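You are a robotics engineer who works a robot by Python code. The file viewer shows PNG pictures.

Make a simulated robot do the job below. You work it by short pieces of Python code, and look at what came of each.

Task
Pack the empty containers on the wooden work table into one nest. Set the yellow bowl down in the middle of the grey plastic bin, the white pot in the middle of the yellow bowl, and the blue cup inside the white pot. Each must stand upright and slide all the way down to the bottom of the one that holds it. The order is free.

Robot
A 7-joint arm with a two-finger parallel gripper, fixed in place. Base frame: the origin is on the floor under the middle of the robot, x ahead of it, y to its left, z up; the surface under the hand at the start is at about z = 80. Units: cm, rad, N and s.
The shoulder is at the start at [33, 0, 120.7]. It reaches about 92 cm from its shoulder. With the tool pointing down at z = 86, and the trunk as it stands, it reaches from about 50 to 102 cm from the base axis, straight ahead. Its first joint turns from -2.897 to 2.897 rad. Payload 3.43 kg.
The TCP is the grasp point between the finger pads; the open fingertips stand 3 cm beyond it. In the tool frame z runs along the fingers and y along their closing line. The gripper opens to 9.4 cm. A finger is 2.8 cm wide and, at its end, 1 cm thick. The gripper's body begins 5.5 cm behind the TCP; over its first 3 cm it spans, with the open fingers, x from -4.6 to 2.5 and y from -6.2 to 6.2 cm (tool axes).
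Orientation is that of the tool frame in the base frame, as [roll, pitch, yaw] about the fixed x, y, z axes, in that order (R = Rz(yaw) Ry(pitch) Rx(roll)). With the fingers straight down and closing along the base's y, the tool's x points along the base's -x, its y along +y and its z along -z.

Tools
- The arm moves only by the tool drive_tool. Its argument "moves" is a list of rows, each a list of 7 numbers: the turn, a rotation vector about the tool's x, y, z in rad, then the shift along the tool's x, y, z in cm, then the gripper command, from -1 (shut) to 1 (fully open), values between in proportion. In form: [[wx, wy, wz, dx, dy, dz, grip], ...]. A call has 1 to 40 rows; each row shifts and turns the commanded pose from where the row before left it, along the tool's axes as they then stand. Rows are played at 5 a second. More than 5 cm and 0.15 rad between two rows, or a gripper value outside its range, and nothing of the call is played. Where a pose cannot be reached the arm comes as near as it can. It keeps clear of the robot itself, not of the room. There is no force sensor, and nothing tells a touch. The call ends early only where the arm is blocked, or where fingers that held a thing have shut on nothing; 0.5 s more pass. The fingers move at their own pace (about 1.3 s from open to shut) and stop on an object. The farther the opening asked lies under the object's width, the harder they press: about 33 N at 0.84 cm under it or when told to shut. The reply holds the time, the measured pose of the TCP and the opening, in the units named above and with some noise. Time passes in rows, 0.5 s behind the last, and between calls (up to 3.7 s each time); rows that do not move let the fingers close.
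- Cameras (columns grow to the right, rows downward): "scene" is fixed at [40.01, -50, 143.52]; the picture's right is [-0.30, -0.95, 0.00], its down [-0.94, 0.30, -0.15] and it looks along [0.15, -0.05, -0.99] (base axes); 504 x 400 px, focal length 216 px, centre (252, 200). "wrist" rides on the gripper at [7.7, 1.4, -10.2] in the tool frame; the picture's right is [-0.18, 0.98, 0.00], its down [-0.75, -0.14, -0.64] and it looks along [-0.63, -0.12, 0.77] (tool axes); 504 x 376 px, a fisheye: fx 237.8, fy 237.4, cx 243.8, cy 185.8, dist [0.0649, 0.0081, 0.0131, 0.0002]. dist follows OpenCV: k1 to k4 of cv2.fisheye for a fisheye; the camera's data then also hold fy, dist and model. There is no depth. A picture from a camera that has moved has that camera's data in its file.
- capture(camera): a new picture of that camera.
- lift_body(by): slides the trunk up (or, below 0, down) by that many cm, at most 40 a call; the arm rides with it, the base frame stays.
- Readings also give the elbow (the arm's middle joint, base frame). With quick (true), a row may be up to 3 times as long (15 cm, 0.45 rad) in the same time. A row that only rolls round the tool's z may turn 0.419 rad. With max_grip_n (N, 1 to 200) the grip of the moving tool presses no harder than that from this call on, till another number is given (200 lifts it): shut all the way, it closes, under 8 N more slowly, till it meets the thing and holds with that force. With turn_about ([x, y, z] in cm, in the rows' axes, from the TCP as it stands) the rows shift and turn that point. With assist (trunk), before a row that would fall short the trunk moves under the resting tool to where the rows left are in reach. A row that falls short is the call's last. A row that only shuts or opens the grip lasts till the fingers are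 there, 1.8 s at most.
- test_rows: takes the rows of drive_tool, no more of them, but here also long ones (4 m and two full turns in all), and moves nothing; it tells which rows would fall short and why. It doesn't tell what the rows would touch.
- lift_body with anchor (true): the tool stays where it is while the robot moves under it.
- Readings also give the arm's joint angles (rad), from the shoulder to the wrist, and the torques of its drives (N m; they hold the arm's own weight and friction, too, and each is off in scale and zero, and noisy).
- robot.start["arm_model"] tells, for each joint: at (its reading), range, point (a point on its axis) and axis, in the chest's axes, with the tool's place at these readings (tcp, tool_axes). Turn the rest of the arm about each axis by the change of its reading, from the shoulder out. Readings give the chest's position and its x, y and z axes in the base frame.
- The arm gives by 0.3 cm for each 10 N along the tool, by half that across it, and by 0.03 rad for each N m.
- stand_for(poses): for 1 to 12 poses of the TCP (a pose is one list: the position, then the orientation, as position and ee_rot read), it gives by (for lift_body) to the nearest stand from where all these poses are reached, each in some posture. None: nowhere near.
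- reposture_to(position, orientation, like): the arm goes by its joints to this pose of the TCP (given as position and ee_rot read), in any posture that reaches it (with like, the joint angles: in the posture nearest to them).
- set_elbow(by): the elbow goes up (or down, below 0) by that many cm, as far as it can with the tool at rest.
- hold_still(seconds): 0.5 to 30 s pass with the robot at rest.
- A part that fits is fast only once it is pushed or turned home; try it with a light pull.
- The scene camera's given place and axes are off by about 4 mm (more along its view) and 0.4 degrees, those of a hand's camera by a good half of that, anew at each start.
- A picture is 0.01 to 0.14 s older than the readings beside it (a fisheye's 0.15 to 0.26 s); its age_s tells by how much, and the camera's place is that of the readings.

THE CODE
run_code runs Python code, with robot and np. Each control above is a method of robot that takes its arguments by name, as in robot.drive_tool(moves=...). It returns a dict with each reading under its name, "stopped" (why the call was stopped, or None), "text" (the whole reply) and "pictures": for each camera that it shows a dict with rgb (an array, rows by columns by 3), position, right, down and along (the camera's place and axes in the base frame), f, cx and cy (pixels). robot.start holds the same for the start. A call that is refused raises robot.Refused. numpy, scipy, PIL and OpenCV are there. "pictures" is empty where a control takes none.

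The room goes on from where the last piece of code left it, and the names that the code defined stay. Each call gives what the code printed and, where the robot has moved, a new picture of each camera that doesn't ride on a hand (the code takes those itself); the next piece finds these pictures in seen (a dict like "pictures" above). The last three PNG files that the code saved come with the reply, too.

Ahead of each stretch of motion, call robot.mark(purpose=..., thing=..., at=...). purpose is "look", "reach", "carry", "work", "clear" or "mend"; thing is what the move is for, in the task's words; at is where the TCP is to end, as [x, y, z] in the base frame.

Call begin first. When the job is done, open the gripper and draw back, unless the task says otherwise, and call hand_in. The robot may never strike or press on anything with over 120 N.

Request:
begin()

```text
The code runs in /workdir/runs/start0.
time_s: 0.0
position: [30.7, -57.89, 113.62]
ee_rot: [3.141, 0.0, 3.141]
finger_gap: 9.42
joint angles: [0.923, 1.874, 1.529, 1.578, 1.267, 1.607, 0.628]
joint torques: [-1.54, 21.76, -6.9, -3.18, 0.7, 0.06, 0.11]
elbow: [51.36, -30.4, 132.07]
trunk travel left (down, up): [-40.2, 20.8]
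chest position: [32.89, -0.06, 120.72]
chest axes: [[1.0, -0.0002, -0.0001], [0.0002, 1.0, 0.0001], [0.0001, -0.0001, 1.0]]
at 0 s; pictures: scene
```

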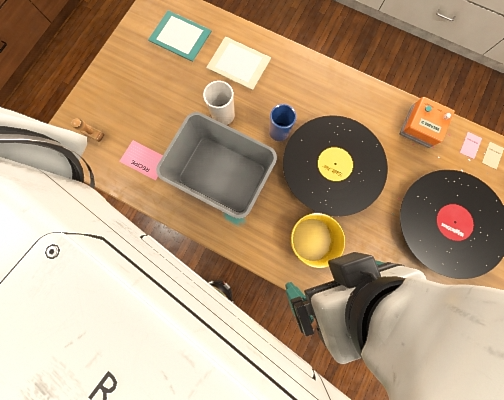

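```python
from PIL import Image
import cv2
print({k:v for k,v in robot.start.items() if k!='pictures'})
s=robot.capture(camera='scene')['pictures']['scene']
print({k:v for k,v in s.items() if k!='rgb'})
w=robot.capture(camera='wrist')['pictures']['wrist']
print({k:v for k,v in w.items() if k!='rgb'})
Image.fromarray(s['rgb']).resize((1512,1200),Image.LANCZOS).save('s.png')
Image.fromarray(s['rgb'][60:290,140:370]).resize((1380,1380),Image.BICUBIC).save('s2.png')
Image.fromarray(w['rgb']).resize((1512,1128),Image.LANCZOS).save('w.png')
```

```text
{'stopped': None, 'text': 'time_s: 0.0\nposition: [30.7, -57.89, 113.62]\nee_rot: [3.141, 0.0, 3.141]\nfinger_gap: 9.42\njoint angles: [0.923, 1.874, 1.529, 1.578, 1.267, 1.607, 0.628]\njoint torques: [-1.54, 21.76, -6.9, -3.18, 0.7, 0.06, 0.11]\nelbow: [51.36, -30.4, 132.07]\ntrunk travel left (down, up): [-40.2, 20.8]\nchest position: [32.89, -0.06, 120.72]\nchest axes: [[1.0, -0.0002, -0.0001], [0.0002, 1.0, 0.0001], [0.0001, -0.0001, 1.0]]', 'time_s': 0.0, 'position': [30.7, -57.89, 113.62], 'ee_rot': [3.141, 0.0, 3.141], 'finger_gap': 9.42, 'joint angles': [0.923, 1.874, 1.529, 1.578, 1.267, 1.607, 0.628], 'joint torques': [-1.54, 21.76, -6.9, -3.18, 0.7, 0.06, 0.11], 'elbow': [51.36, -30.4, 132.07], 'trunk travel left (down, up)': [-40.2, 20.8], 'chest position': [32.89, -0.06, 120.72], 'chest axes': [[1.0, -0.0002, -0.0001], [0.0002, 1.0, 0.0001], [0.0001, -0.0001, 1.0]], 'arm_model': {'at': [0.92328, 1.87448, 1.52961, 1.57813, 1.26659, 1.60797, 0.62849], 'range': [[-2.86234, 2.86234], [-1.15192, 2.16421], [-2.56563, 2.56563], [0.03491, 2.56563], [-2.86234, 2.86234], [-2.00713, 2.00713], [-3.00197, 3.00197]], 'point': [[-0.02, 0.02, 10.03], [-0.01, 0.01, 0.03], [6.39, -8.46, 3.35], [18.32, -30.44, 11.27], [11.95, -39.5,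 12.78], [-2.34, -57.87, 13.62], [-2.34, -57.87, 6.62]], 'axis': [[0.0001, -0.0001, -1.0], [-0.7975, -0.6033, 0.0], [0.5756, -0.761, 0.2991], [0.1474, -0.2632, -0.9534], [-0.8085, -0.5873, 0.0371], [0.5877, -0.8091, 0.0001], [0.0001, -0.0001, -1.0]], 'slides': [False, False, False, False, False, False, False], 'tcp': [-2.34, -57.87, -6.88], 'tool_axes': [[-1.0, 0.0002, -0.0001], [0.0002, 1.0, -0.0001], [0.0001, -0.0001, -1.0]]}}
{'position': array([ 40.01, -50.  , 143.52]), 'right': array([-0.3001, -0.9539,  0.    ]), 'down': array([-0.9428,  0.2966, -0.1521]), 'along': array([ 0.1451, -0.0456, -0.9884]), 'f': 216.0, 'cx': 252.0, 'cy': 200.0, 'age_s': 0.045}
{'position': array([ 23.09, -56.39, 123.91]), 'right': array([1.847e-01, 9.828e-01, 3.000e-04]), 'down': array([ 0.7534, -0.1418,  0.6421]), 'along': array([ 0.6311, -0.1184, -0.7667]), 'f': 237.8, 'cx': 243.8, 'cy': 185.8, 'fy': 237.4, 'dist': array([0.0649, 0.0081, 0.0131, 0.0002]), 'model': 'fisheye', 'age_s': 0.196}
at 0 s; pictures: s.png, s2.png, w.png
```

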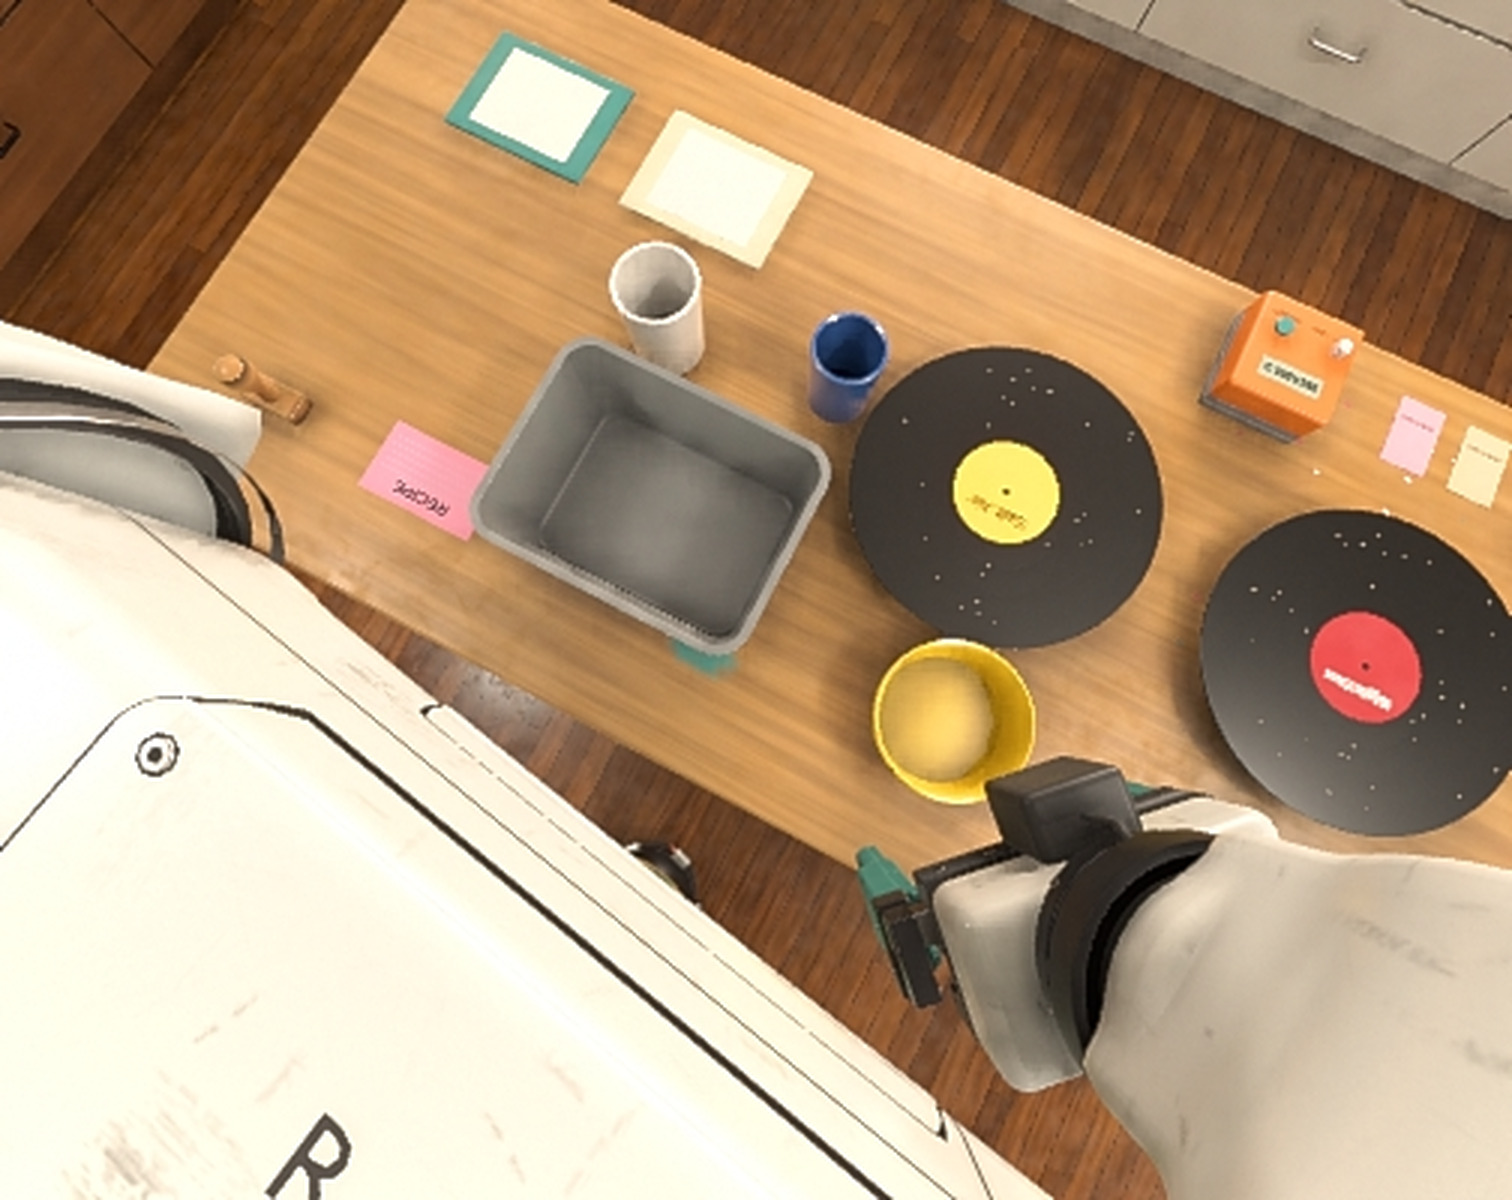

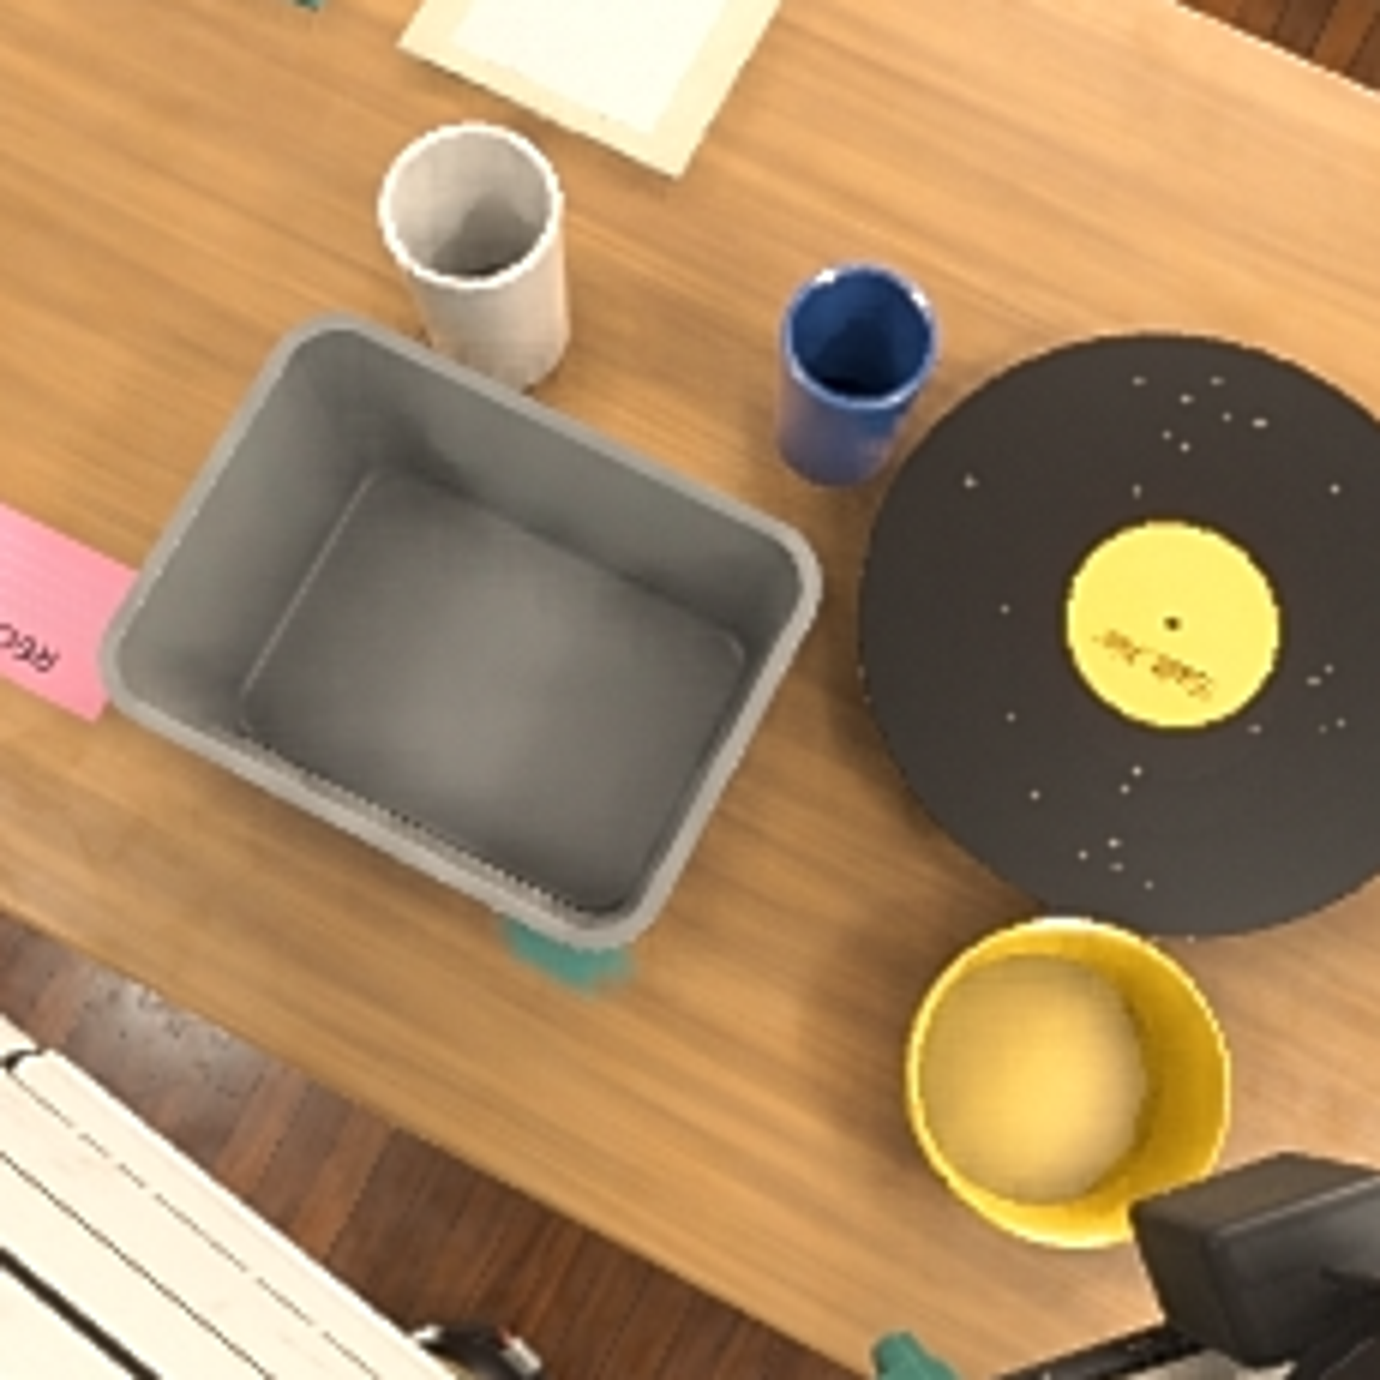

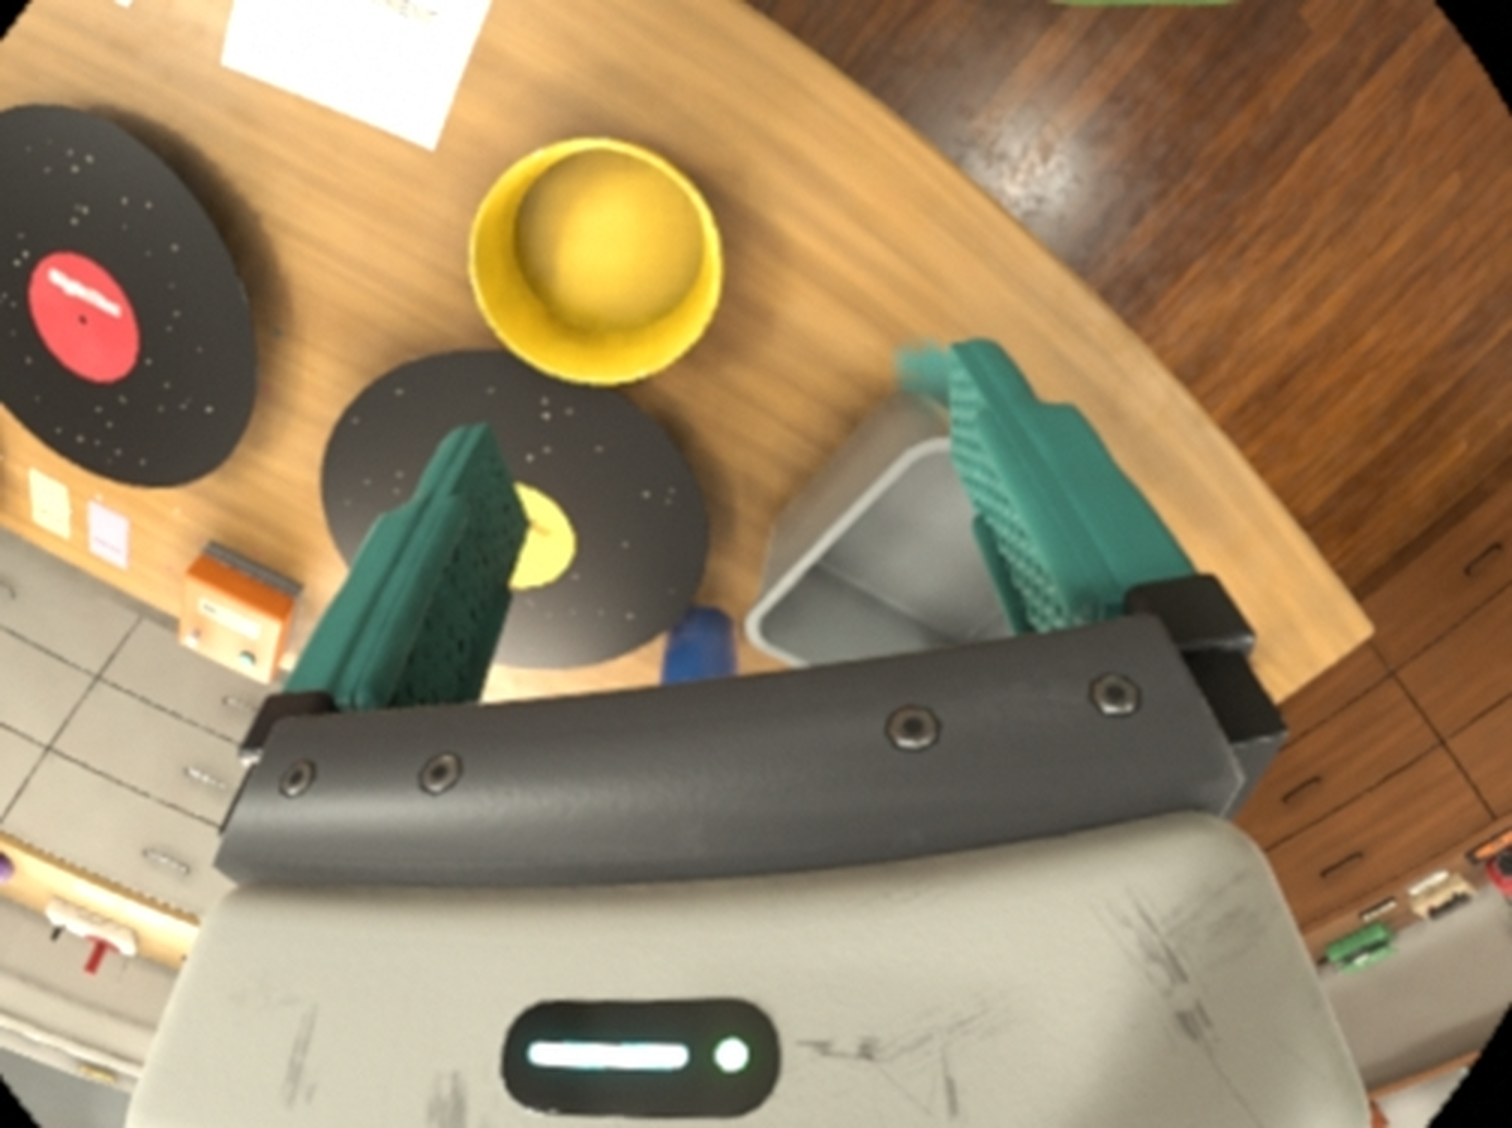

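```python
from scipy.spatial.transform import Rotation as Rot
from scipy.optimize import least_squares
def proj(c,P):
    P=np.atleast_2d(np.array(P,float)); d=P-c['position']
    x=d@c['right'];y=d@c['down'];z=d@c['along']
    if c.get('model')=='fisheye':
        r=np.hypot(x,y); th=np.arctan2(r,z); k=c['dist']
        td=th*(1+k[0]*th**2+k[1]*th**4+k[2]*th**6+k[3]*th**8)
        sc=td/np.maximum(r,1e-9)
        return np.c_[c['cx']+c['f']*x*sc,c['cy']+c['fy']*y*sc]
    return np.c_[c['cx']+c['f']*x/z,c['cy']+c['f']*y/z]
def ray(c,u,v):
    if c.get('model')=='fisheye':
        a=(u-c['cx'])/c['f'];b=(v-c['cy'])/c['fy'];td=np.hypot(a,b);k=c['dist'];th=td
        for i in range(30):
            th-= (th*(1+k[0]*th**2+k[1]*th**4+k[2]*th**6+k[3]*th**8)-td)/(1+3*k[0]*th**2+5*k[1]*th**4+7*k[2]*th**6+9*k[3]*th**8)
        d=np.sin(th)*(a*c['right']+b*c['down'])/max(td,1e-9)+np.cos(th)*c['along']
    else:
        d=(u-c['cx'])/c['f']*c['right']+(v-c['cy'])/c['f']*c['down']+c['along']
    return d/np.linalg.norm(d)
def onz(c,u,v,z):
    d=ray(c,u,v);return c['position']+d*(z-c['position'][2])/d[2]
def tri(obs):
    A=np.zeros((3,3));b=np.zeros(3)
    for c,u,v in obs:
        d=ray(c,u,v);M=np.eye(3)-np.outer(d,d);A+=M;b+=M@c['position']
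    P=np.linalg.solve(A,b)
    return P,[np.round(proj(c,P)[0]-[u,v],2) for c,u,v in obs]
s0,w0=s,w
np.set_printoptions(precision=2,suppress=True)
f3=lambda x,y:((x+.5)/3-.5,(y+.5)/3-.5)
print(tri([(s0,*f3(1365,666)),(w0,*f3(83,320))]))
print(tri([(s0,*f3(1006,491)),(w0,*f3(527,531))]))
def crop(c,x0,y0,x1,y1,k,name,curves=[],gain=1):
    im=np.array(Image.fromarray(c['rgb'][y0:y1,x0:x1]).resize(((x1-x0)*k,(y1-y0)*k),Image.BICUBIC))
    im=np.clip(im.astype(float)*gain,0,255).astype(np.uint8)
    for P in curves:
        q=(proj(c,P)-[x0,y0]+.5)*k-.5
        for p in q:
            if np.all(np.abs(p)<1e4): cv2.circle(im,(int(round(p[0])),int(round(p[1]))),1,(255,0,0),-1)
    Image.fromarray(im).save(name)
def circ(x,y,z,r,n=90):
    t=np.linspace(0,2*np.pi,n,endpoint=False);return np.c_[x+r*np.cos(t),y+r*np.sin(t),np.full(n,z)]
f6=lambda x,y:((x+.5)/6-.5+140,(y+.5)/6-.5+60)
for nm,p,zz in [('bowl rim',(1068,1082),[86,88,90]),('bowl bot',(1025,1078),[80.5]),('pot rim',(471,205),[90,92,94]),('pot bot',(497,325),[80]),('cup rim',(860,335),[88,90,92]),('cup bot',(836,428),[80]),('bin bot',(490,690),[80.3])]:
    print(nm,[onz(s0,*f6(*p),z) for z in zz])
print(tri([(s0,*f6(1068,1082)),(w0,*f3(596,260))]))
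```

```text
(array([  26.  , -105.33,   82.48]), [array([-0.3 , -0.06]), array([-0.25, -0.  ])])
(array([ 52.06, -78.5 ,  82.26]), [array([-2.97,  1.01]), array([-3.45,  1.32])])
bowl rim [array([ 33.21, -65.87,  86.  ]), array([ 33.44, -65.32,  88.  ]), array([ 33.68, -64.76,  90.  ])]
bowl bot [array([ 33.35, -65.49,  80.5 ])]
pot rim [array([ 78.44, -52.44,  90.  ]), array([ 77.  , -52.35,  92.  ]), array([ 75.57, -52.26,  94.  ])]
pot bot [array([ 78.54, -52.29,  80.  ])]
cup rim [array([ 68.18, -67.83,  88.  ]), array([ 67.17, -67.19,  90.  ]), array([ 66.15, -66.54,  92.  ])]
cup bot [array([ 67.67, -67.53,  80.  ])]
bin bot [array([ 59.47, -46.4 ,  80.3 ])]
(array([ 32.95, -66.25,  83.95]), [array([-0.65,  0.25]), array([-0.99,  0.39])])
at 0 s; pictures: none, as the robot has not moved
```

```python
def avg(cam,n=6):
    ps=[robot.capture(camera=cam)['pictures'][cam] for i in range(n)]
    c=dict(ps[-1]);c['rgb']=np.mean([p['rgb'].astype(float) for p in ps],0).round().astype(np.uint8)
    for k in ['position','right','down','along']: c[k]=np.mean([p[k] for p in ps],0)
    return c
s0=avg('scene');w0=avg('wrist')
crop(s0,280,200,360,280,14,'a.png')
crop(w0,145,35,255,140,11,'b.png')
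crop(w0,0,0,250,240,5,'c.png')
print(w0['position'],w0['along'])
```

```text
[ 23.09 -56.39 123.91] [ 0.63 -0.12 -0.77]
at 0 s; pictures: a.png, b.png, c.png
```

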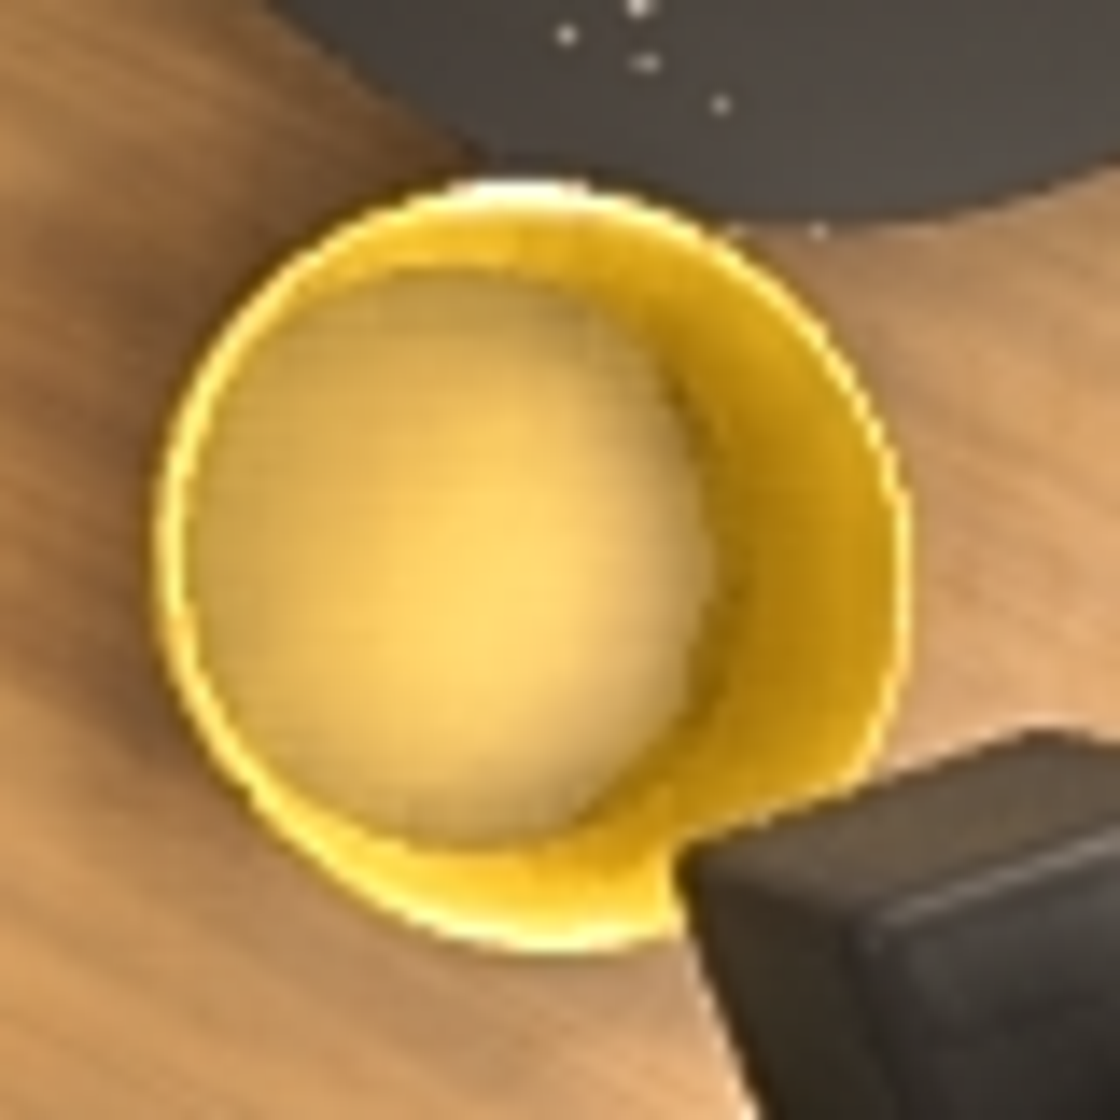

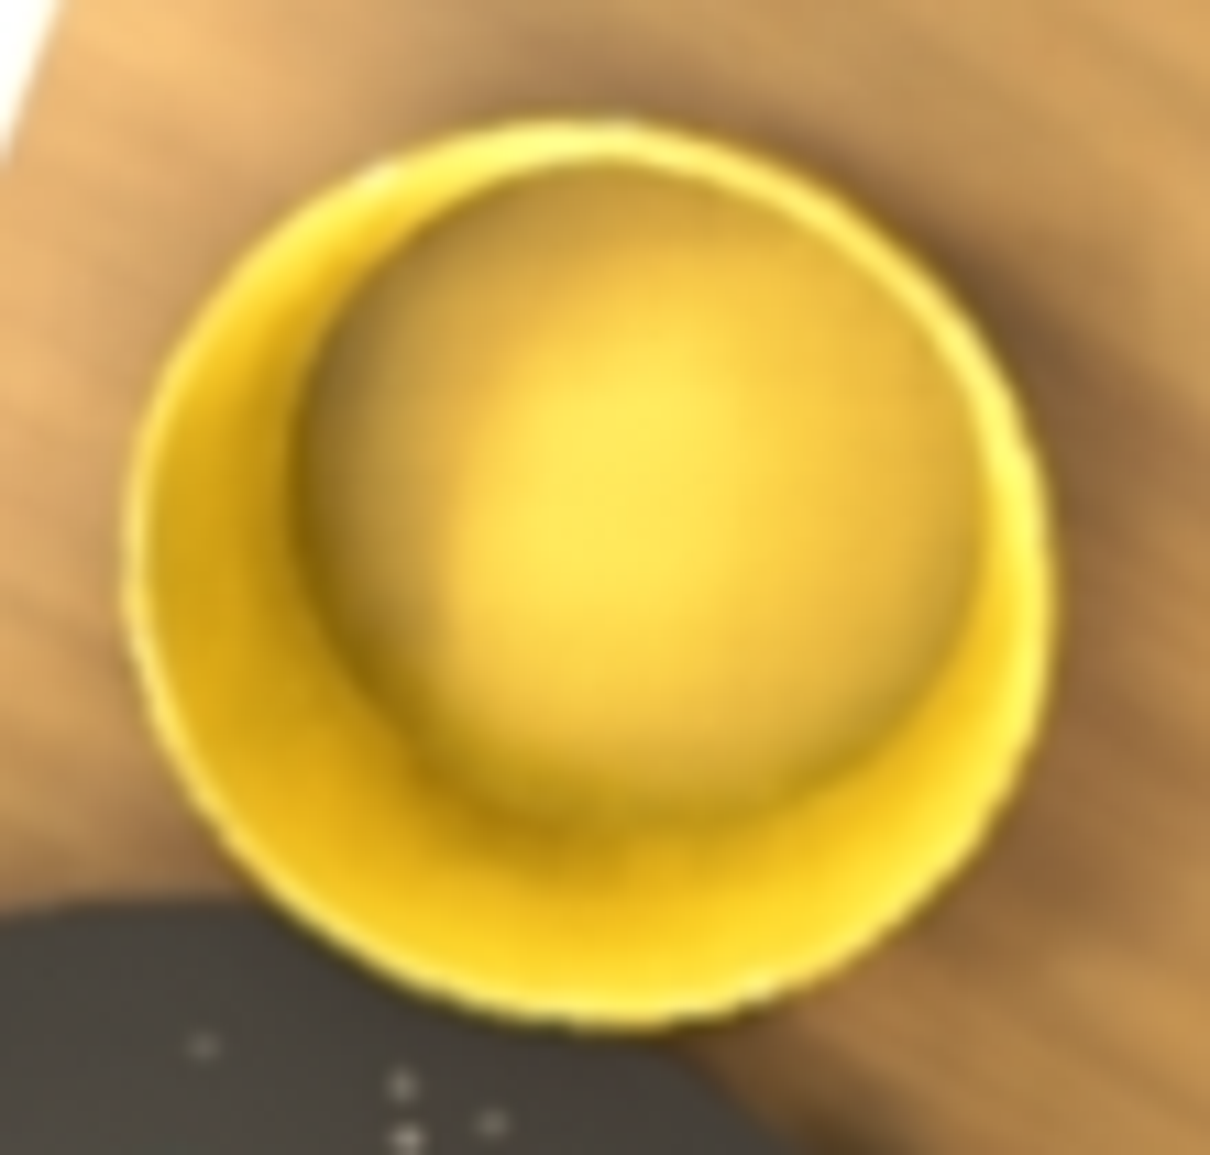

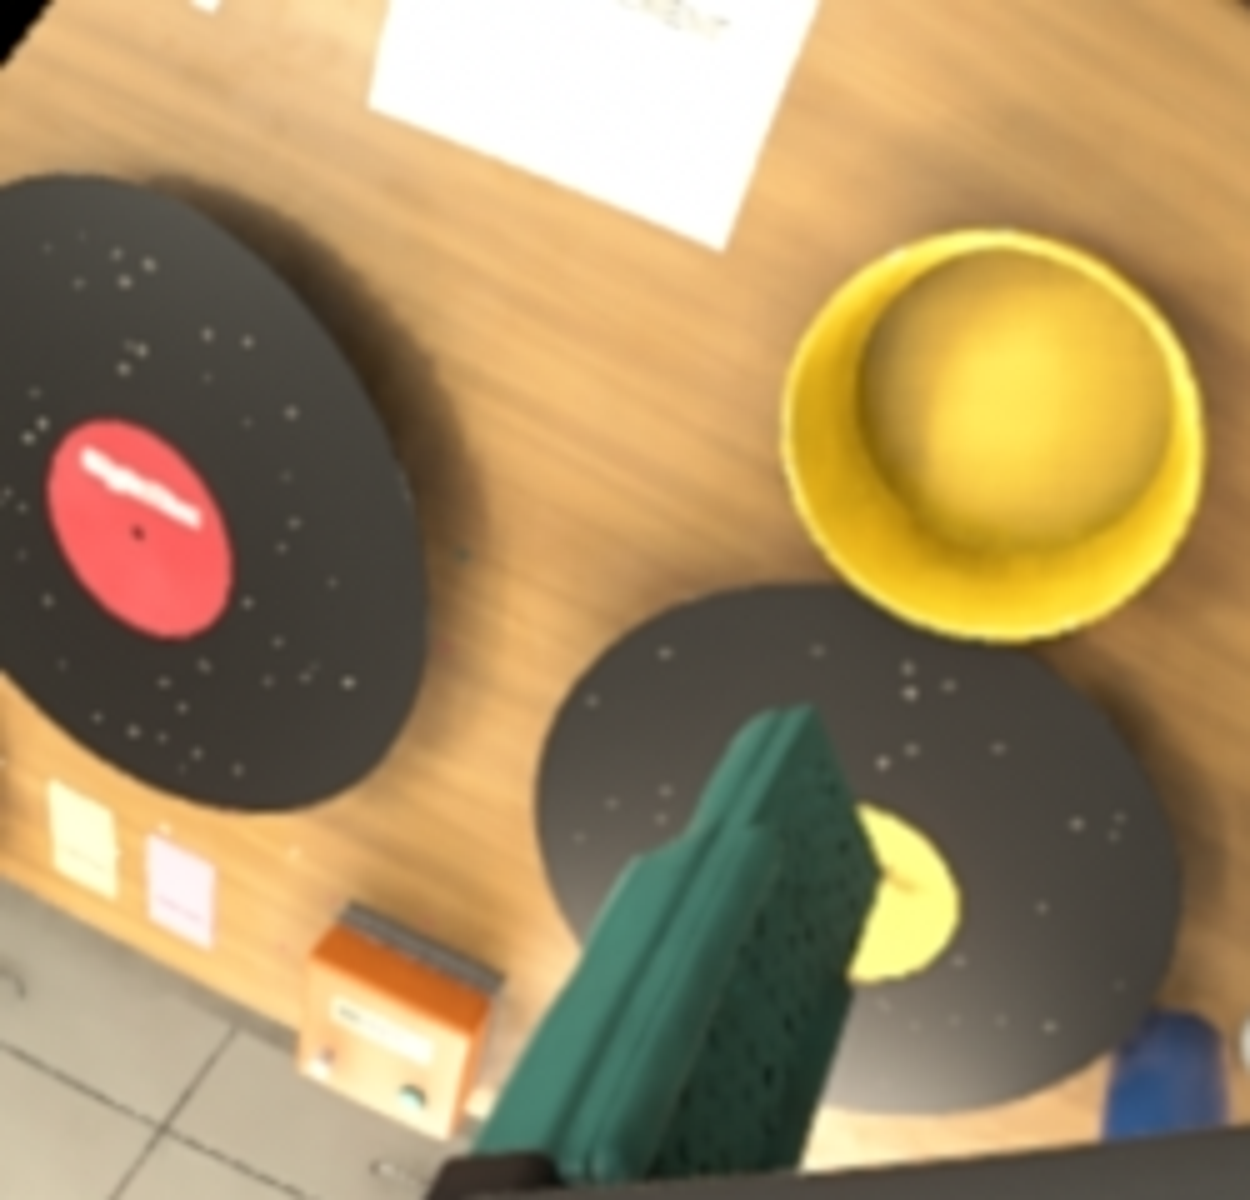

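```python
def un(x0,y0,k): return lambda x,y:((x+.5)/k-.5+x0,(y+.5)/k-.5+y0)
A=un(280,200,14);B=un(145,35,11);C=un(0,0,5)
def fitcirc(obs,x0,fixz=None):
    def res(p):
        z=fixz if fixz is not None else p[2]
        out=[]
        for c,pts in obs:
            q=proj(c,circ(p[0],p[1],z,p[3],1440))
            cen=q.mean(0)
            for u in pts:
                i=np.argmin(np.linalg.norm(q-u,axis=1));t=q[(i+1)%1440]-q[i-1];n=np.array([t[1],-t[0]]);n/=np.linalg.norm(n)
                out.append((u-q[i])@n)
        if fixz is not None: out.append(p[2]-fixz)
        return out
    r=least_squares(res,x0,diff_step=1e-4);return r.x,np.sqrt(np.mean(r.fun**2))
ra=[A(*p) for p in [(153,540),(190,385),(290,257),(400,198),(520,178),(660,203),(780,282),(870,400),(914,570),(895,715),(660,944),(550,957),(420,930),(290,845),(195,715)]]
rb=[B(*p) for p in [(121,560),(160,375),(260,240),(420,150),(590,118),(780,168),(940,290),(1030,440),(1057,600),(1015,775),(900,920),(760,1000),(610,1033),(430,995),(270,895),(165,745)]]
print(fitcirc([(s0,ra),(w0,rb)],[33,-65,86,7]))
ba=[A(*p) for p in [(320,297),(440,268),(570,288),(665,390),(715,560),(690,700),(590,815),(470,852),(340,820)]]
bb=[B(*p) for p in [(290,470),(320,330),(440,205),(310,610),(420,760),(650,835),(830,785),(950,650),(987,510)]]
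print(fitcirc([(s0,ba),(w0,bb)],[33,-65,80,6]))
for a,b in [((567,34),(492,1122)),((646,62),(403,1083)),((637,4),(406,1138))]: print(tri([(s0,*A(*a)),(w0,*B(*b))]))
for a,b in [((1136,771),(883,762)),((1125,788),(912,749)),((1034,794),(998,748)),((1004,608),(1042,908)),((969,481),(1050,1026))]: print(tri([(s0,*f6(*a)),(w0,*C(*b))]))
for a,b in [((1379,460),(215,856)),((1425,477),(146,835)),((1447,490),(112,810)),((1497,507),(49,782))]: print(tri([(s0,*f3(*a)),(w0,*C(*b))]))
crop(s0,190,70,310,155,11,'a.png')
crop(s0,150,105,285,230,10,'b.png')
crop(w0,210,95,470,240,6,'c.png')
```

```text
(array([ 33.18, -66.2 ,  84.88,   7.25]), np.float64(0.2991312393715663))
(array([ 33.2 , -66.2 ,  79.2 ,   6.02]), np.float64(0.613654730115833))
(array([ 42.59, -71.04,  82.68]), [array([-0.24,  0.07]), array([-0.31,  0.1 ])])
(array([ 41.58, -72.45,  82.47]), [array([-0.21,  0.06]), array([-0.26,  0.09])])
(array([ 42.76, -72.82,  82.25]), [array([-0.08,  0.02]), array([-0.09,  0.03])])
(array([ 45.65, -75.03,  82.33]), [array([-0.18,  0.05]), array([-0.2 ,  0.06])])
(array([ 44.96, -73.61,  83.07]), [array([-1.25,  0.39]), array([-1.61,  0.56])])
(array([ 46.07, -70.03,  82.21]), [array([-0.06,  0.02]), array([-0.06,  0.02])])
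(array([ 55.44, -71.49,  81.3 ]), [array([-1.95,  0.84]), array([-2.41,  0.96])])
(array([ 62.12, -72.41,  81.96]), [array([-0.16,  0.06]), array([-0.17,  0.05])])
(array([  44.32, -120.03,   78.16]), [array([-0.52, -0.01]), array([-0.38,  0.04])])
(array([  41.12, -122.11,   79.72]), [array([-0.36, -0.02]), array([-0.25,  0.02])])
(array([  39.19, -124.18,   79.23]), [array([-0.44, -0.03]), array([-0.3 ,  0.02])])
(array([  36.14, -127.67,   79.51]), [array([-1.31, -0.13]), array([-0.93,  0.04])])
at 0 s; pictures: a.png, b.png, c.png
```

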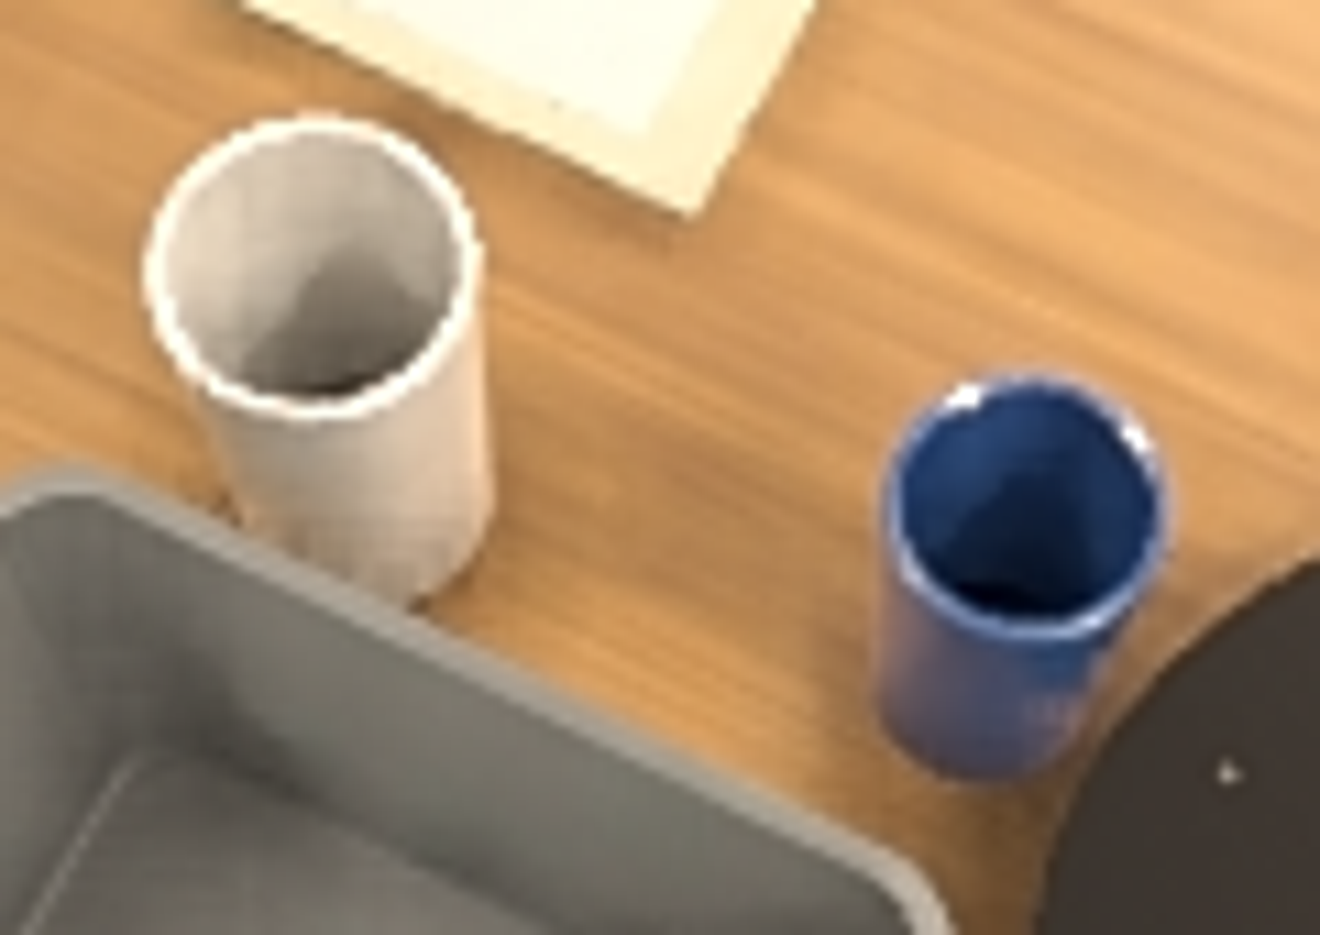

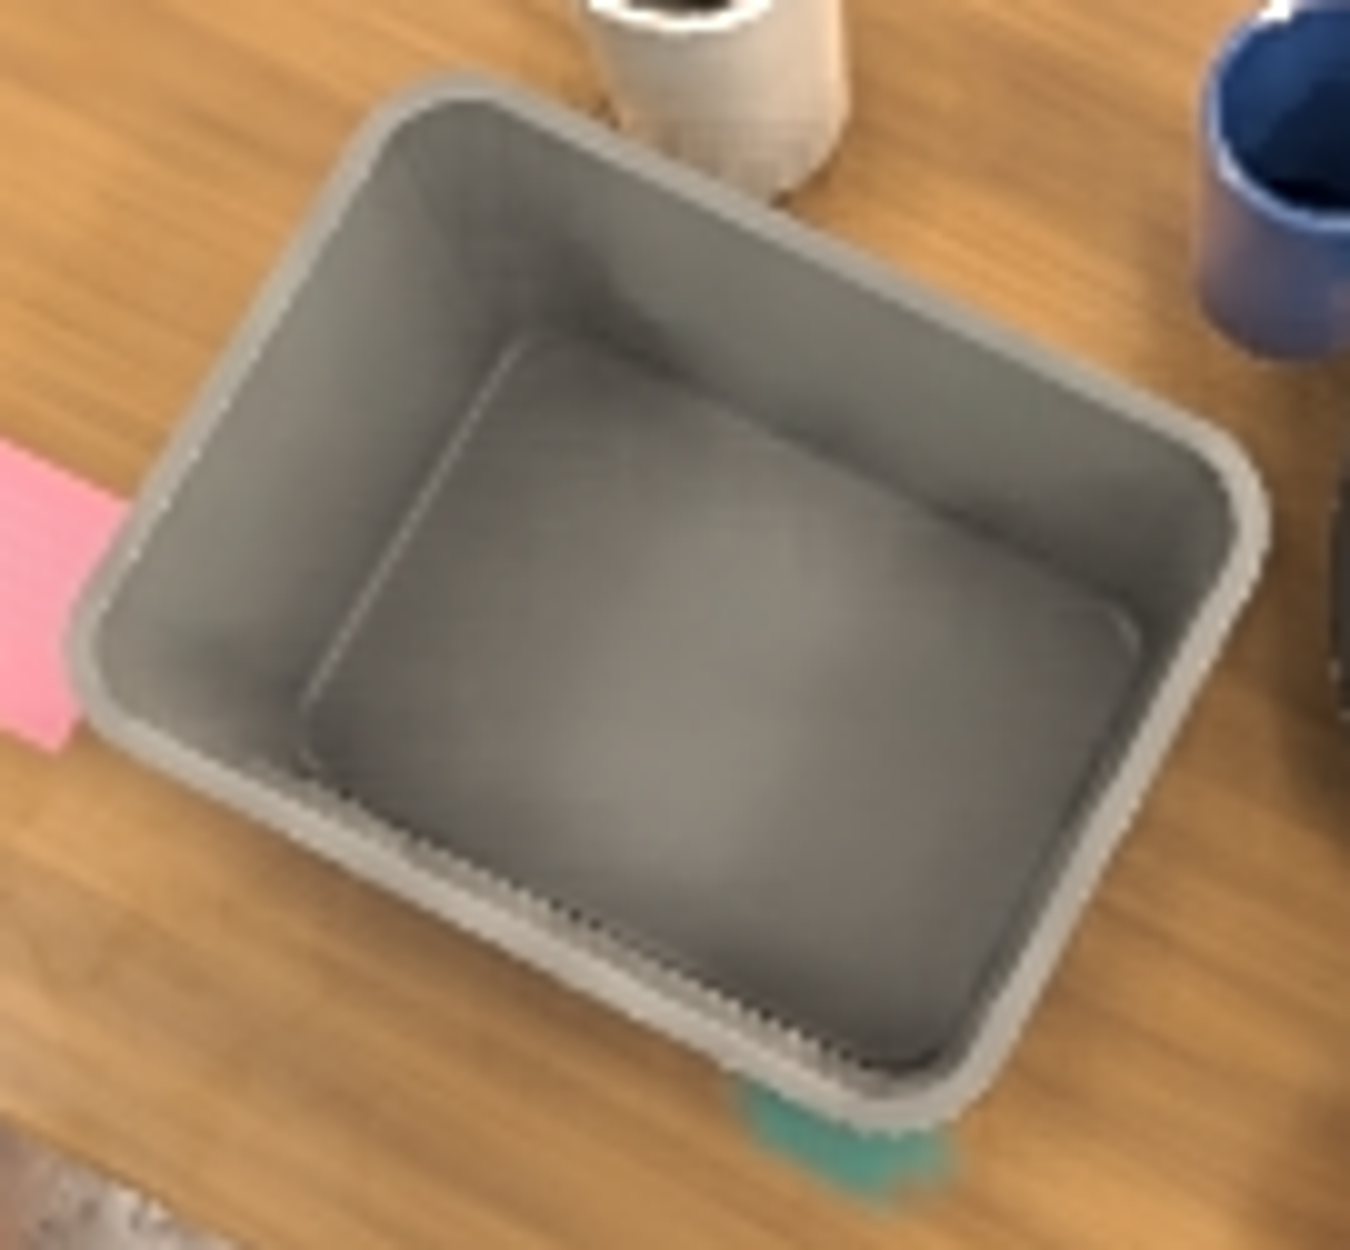

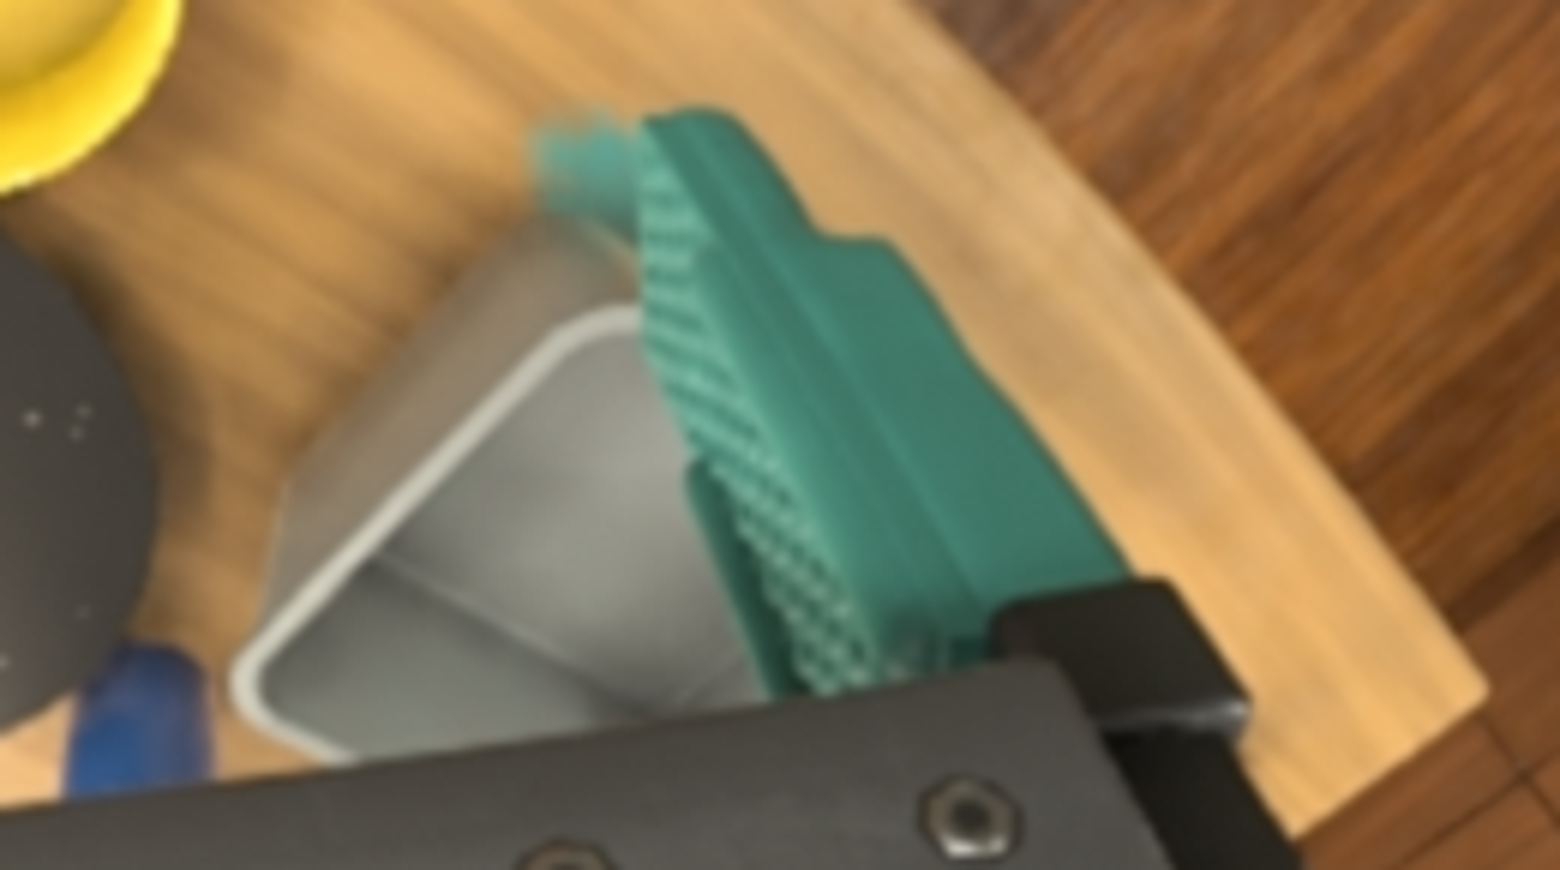

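```python
A=un(190,70,11);B=un(150,105,10);C=un(210,95,6)
def cres(c,P,pts):
    q=proj(c,P);N=len(q);out=[]
    for u in pts:
        i=np.argmin(np.linalg.norm(q-u,axis=1));t=q[(i+1)%N]-q[i-1];n=np.array([t[1],-t[0]]);n/=np.linalg.norm(n)
        out.append((u-q[i])@n)
    return out
potrim=[A(*p) for p in [(143,270),(172,185),(240,128),(320,113),(400,135),(460,190),(483,260),(455,345),(390,403),(310,422),(230,405),(165,340)]]
potbot=[A(*p) for p in [(492,525),(470,565),(440,590),(412,603)]]
cuprim=[A(*p) for p in [(885,500),(910,425),(970,380),(1030,370),(1100,392),(1150,445),(1170,510),(1150,580),(1100,630),(1030,640),(960,620),(905,570)]]
cupbot=[A(*p) for p in [(876,700),(895,745),(940,775),(990,782),(1040,770),(1075,735)]]
for zt in [79.3,80]:
  for rim,bot,x0 in [(potrim,potbot,[78,-52,90,4,3.5]),(cuprim,cupbot,[68,-67,89,3.5,3])]:
    r=least_squares(lambda p:cres(s0,circ(p[0],p[1],p[2],p[3],720),rim)+cres(s0,circ(p[0],p[1],zt,p[4],720),bot),x0,diff_step=1e-4);print(zt,r.x,np.std(r.fun))
def rrect(x,y,z,a,b,rc,yaw,n=60):
    pts=[]
    cs=[(a-rc,b-rc),(-a+rc,b-rc),(-a+rc,-b+rc),(a-rc,-b+rc)]
    for i,cc in enumerate(cs):
        t=np.linspace(i*np.pi/2,(i+1)*np.pi/2,max(n//3,3))
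        arc=np.c_[cc[0]+rc*np.cos(t),cc[1]+rc*np.sin(t)];pts+=list(arc)
        nx=np.array(cs[(i+1)%4])+rc*np.array([np.cos(t[-1]),np.sin(t[-1])])
        pts+=list(np.linspace(arc[-1],nx,n)[1:-1])
    pts=np.array(pts);R=np.array([[np.cos(yaw),-np.sin(yaw)],[np.sin(yaw),np.cos(yaw)]])
    pts=pts@R.T+[x,y];return np.c_[pts,np.full(len(pts),z)]
binrim=[B(*p) for p in [(65,650),(90,565),(135,497),(230,320),(340,135),(390,85),(455,68),(520,85),(640,140),(900,272),(1190,410),(1250,455),(1272,520),(1250,590),(1130,830),(1010,1060),(960,1115),(895,1133),(830,1118),(720,1065),(400,893),(130,755),(85,715)]]
binrimw=[C(*p) for p in [(630,305),(590,310),(540,338),(400,485),(270,620),(235,665),(235,705),(265,738),(310,762)]]
binbot=[B(*p) for p in [(305,715),(400,545),(510,357),(550,335),(700,385),(950,510),(1115,605),(1137,645),(1100,730),(1020,890),(950,1030),(900,1072),(850,1060),(600,925),(340,795),(308,760)]]
for zt in [79.6,80.3]:
    f=lambda p:cres(s0,rrect(*p[:7],n=200),binrim)+cres(w0,rrect(*p[:7],n=200),binrimw)+cres(s0,rrect(p[0],p[1],zt,p[7],p[8],p[9],p[6],n=200),binbot)
    r=least_squares(f,[59,-46,90,10,13,2.5,0.15,8,11,1.5],diff_step=1e-4);print(r.x,r.x[6],np.std(r.fun))
binp=r.x
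print(robot.stand_for(poses=[[33,-66,86,3.141,0,3.141],[59,-46,86,3.141,0,3.141],[78,-52,88,3.141,0,3.141],[68,-67.5,88,3.141,0,3.141]]))
```

```text
79.3 [ 78.85 -52.45  89.47   4.2    3.84] 0.10052292556421431
79.3 [ 67.82 -67.62  88.7    3.58   3.12] 0.19870389704417893
80 [ 78.43 -52.42  90.06   4.16   3.8 ] 0.10052291937118313
80 [ 67.52 -67.43  89.3    3.54   3.09] 0.1987038999544587
[  59.63  -46.56   89.25   14.7    13.89   35.03    0.34   11.33    9.99
 1878.95] 0.3364154355250831 3.58573699439706
[ 59.48 -46.67  89.87  14.21  12.13  21.69   0.49  11.     9.24 832.26] 0.4933716596955942 4.54856571893266
{'stopped': None, 'text': 'by: None', 'by': None, 'pictures': {}}
at 0 s; pictures: scene
```

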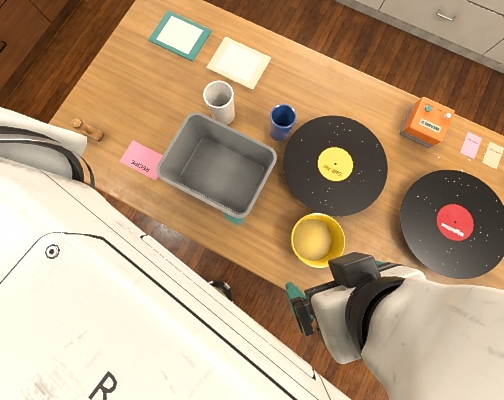

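```python
for zt in [79.6,80.3]:
    f=lambda p:cres(s0,rrect(*p[:7],n=200),binrim)+cres(w0,rrect(*p[:7],n=200),binrimw)+cres(s0,rrect(p[0],p[1],zt,p[7],p[8],p[9],p[6],n=200),binbot)
    r=least_squares(f,[59.5,-46.5,90,14,11,2.5,0.79,12,9,1.5],diff_step=1e-4,bounds=([50,-55,82,8,6,.5,0,6,5,.3],[70,-40,98,20,16,4,1.5,18,14,4]));print(r.x,r.x[6],np.std(r.fun))
binp=r.x
crop(s0,150,105,285,230,8,'b.png',[rrect(*binp[:7]),rrect(binp[0],binp[1],80.3,*binp[7:10],binp[6])])
def Rtool(head,lean=0,side=0):
    # head: heading (deg) of tool -x; lean: fingers tip outward along heading; side: fingers tip toward tool -y
    R0=np.diag([-1.,1,-1])
    return Rot.from_euler('z',head,degrees=True).as_matrix()@Rot.from_euler('y',-lean,degrees=True).as_matrix()@Rot.from_euler('x',-side,degrees=True).as_matrix()@R0
print(Rtool(0,20,0)[:,2],Rtool(0,0,10)[:,2])
am=robot.start['arm_model'];chest=np.array(robot.start['chest position'])
def fk(q):
    R=np.eye(3);t=np.zeros(3);pts=[]
    for i in range(7):
        p=np.array(am['point'][i]);a=np.array(am['axis'][i]);a=a/np.linalg.norm(a)
        pts.append(R@p+t+chest)
        Ri=Rot.from_rotvec(a*(q[i]-am['at'][i])).as_matrix()
        t=t+R@(p-Ri@p);R=R@Ri
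    return R@np.array(am['tcp'])+t+chest,R@np.array(am['tool_axes']).T,pts
def ik(p,R,q0):
    lo,hi=np.array(am['range']).T
    def f(q):
        a,b,_=fk(q);return np.r_[a-p,30*Rot.from_matrix(b.T@R).as_rotvec(),0.05*(q-q0)]
    r=least_squares(f,q0,bounds=(lo,hi));return r.x,np.linalg.norm(r.fun[:6])
q=np.array(am['at'])
eul=lambda R:list(Rot.from_matrix(R).as_euler('xyz'))
for nm,p,R in [('bowl',[38.2,-61.2,85.5],Rtool(-45,0,9)),('bin',[64.5,-41.6,86],Rtool(-45,0,9)),('cup',[67.3,-66.8,91],Rtool(-62,20)),('cup',[67.3,-66.8,91],Rtool(-62,25)),('cup up',[67.3,-66.8,104],Rtool(-62,22)),('pot',[78,-52,90],Rtool(-55,22)),('nest',[59.5,-46.6,90],Rtool(-55,22))]:
    q,e=ik(np.array(p),R,q);print(nm,q,round(e,3),fk(q)[2][3],robot.stand_for(poses=[list(p)+eul(R)])['by'])
```

```text
[ 59.95 -46.6   89.98  13.5   10.32   3.36   0.79  10.96   8.19   2.15] 0.790779877440294 0.3256325681031835
[ 59.81 -46.63  90.18  13.47  10.27   3.33   0.79  10.85   8.12   2.2 ] 0.7900912239030387 0.33829177946088973
[ 0.34  0.   -0.94] [ 0.   -0.17 -0.98]
bowl [0.82 1.46 1.86 1.5  1.66 1.12 1.58] 0.0 [ 55.24 -29.45 115.71] -10.0
bin [0.11 1.57 1.97 1.85 1.62 1.05 1.98] 0.0 [ 69.37  -7.51 119.18] 0.0
cup [0.74 1.53 1.91 0.97 1.64 0.99 2.43] 0.0 [ 57.81 -27.63 118.04] -10.0
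cup [0.68 1.54 1.94 1.1  1.77 0.9  2.3 ] 0.0 [ 59.5  -26.02 118.19] -10.0
cup up [0.68 1.72 1.81 1.1  1.58 1.13 2.41] 0.0 [ 59.33 -25.92 125.28] 0.0
pot [0.27 1.57 1.96 1.43 1.84 0.92 2.25] 0.0 [ 67.65 -13.41 119.32] -10.0
nest [0.18 1.54 1.97 2.06 2.2  1.18 1.67] 0.0 [ 68.67 -10.12 118.04] 0.0
at 0 s; pictures: scene, b.png
```

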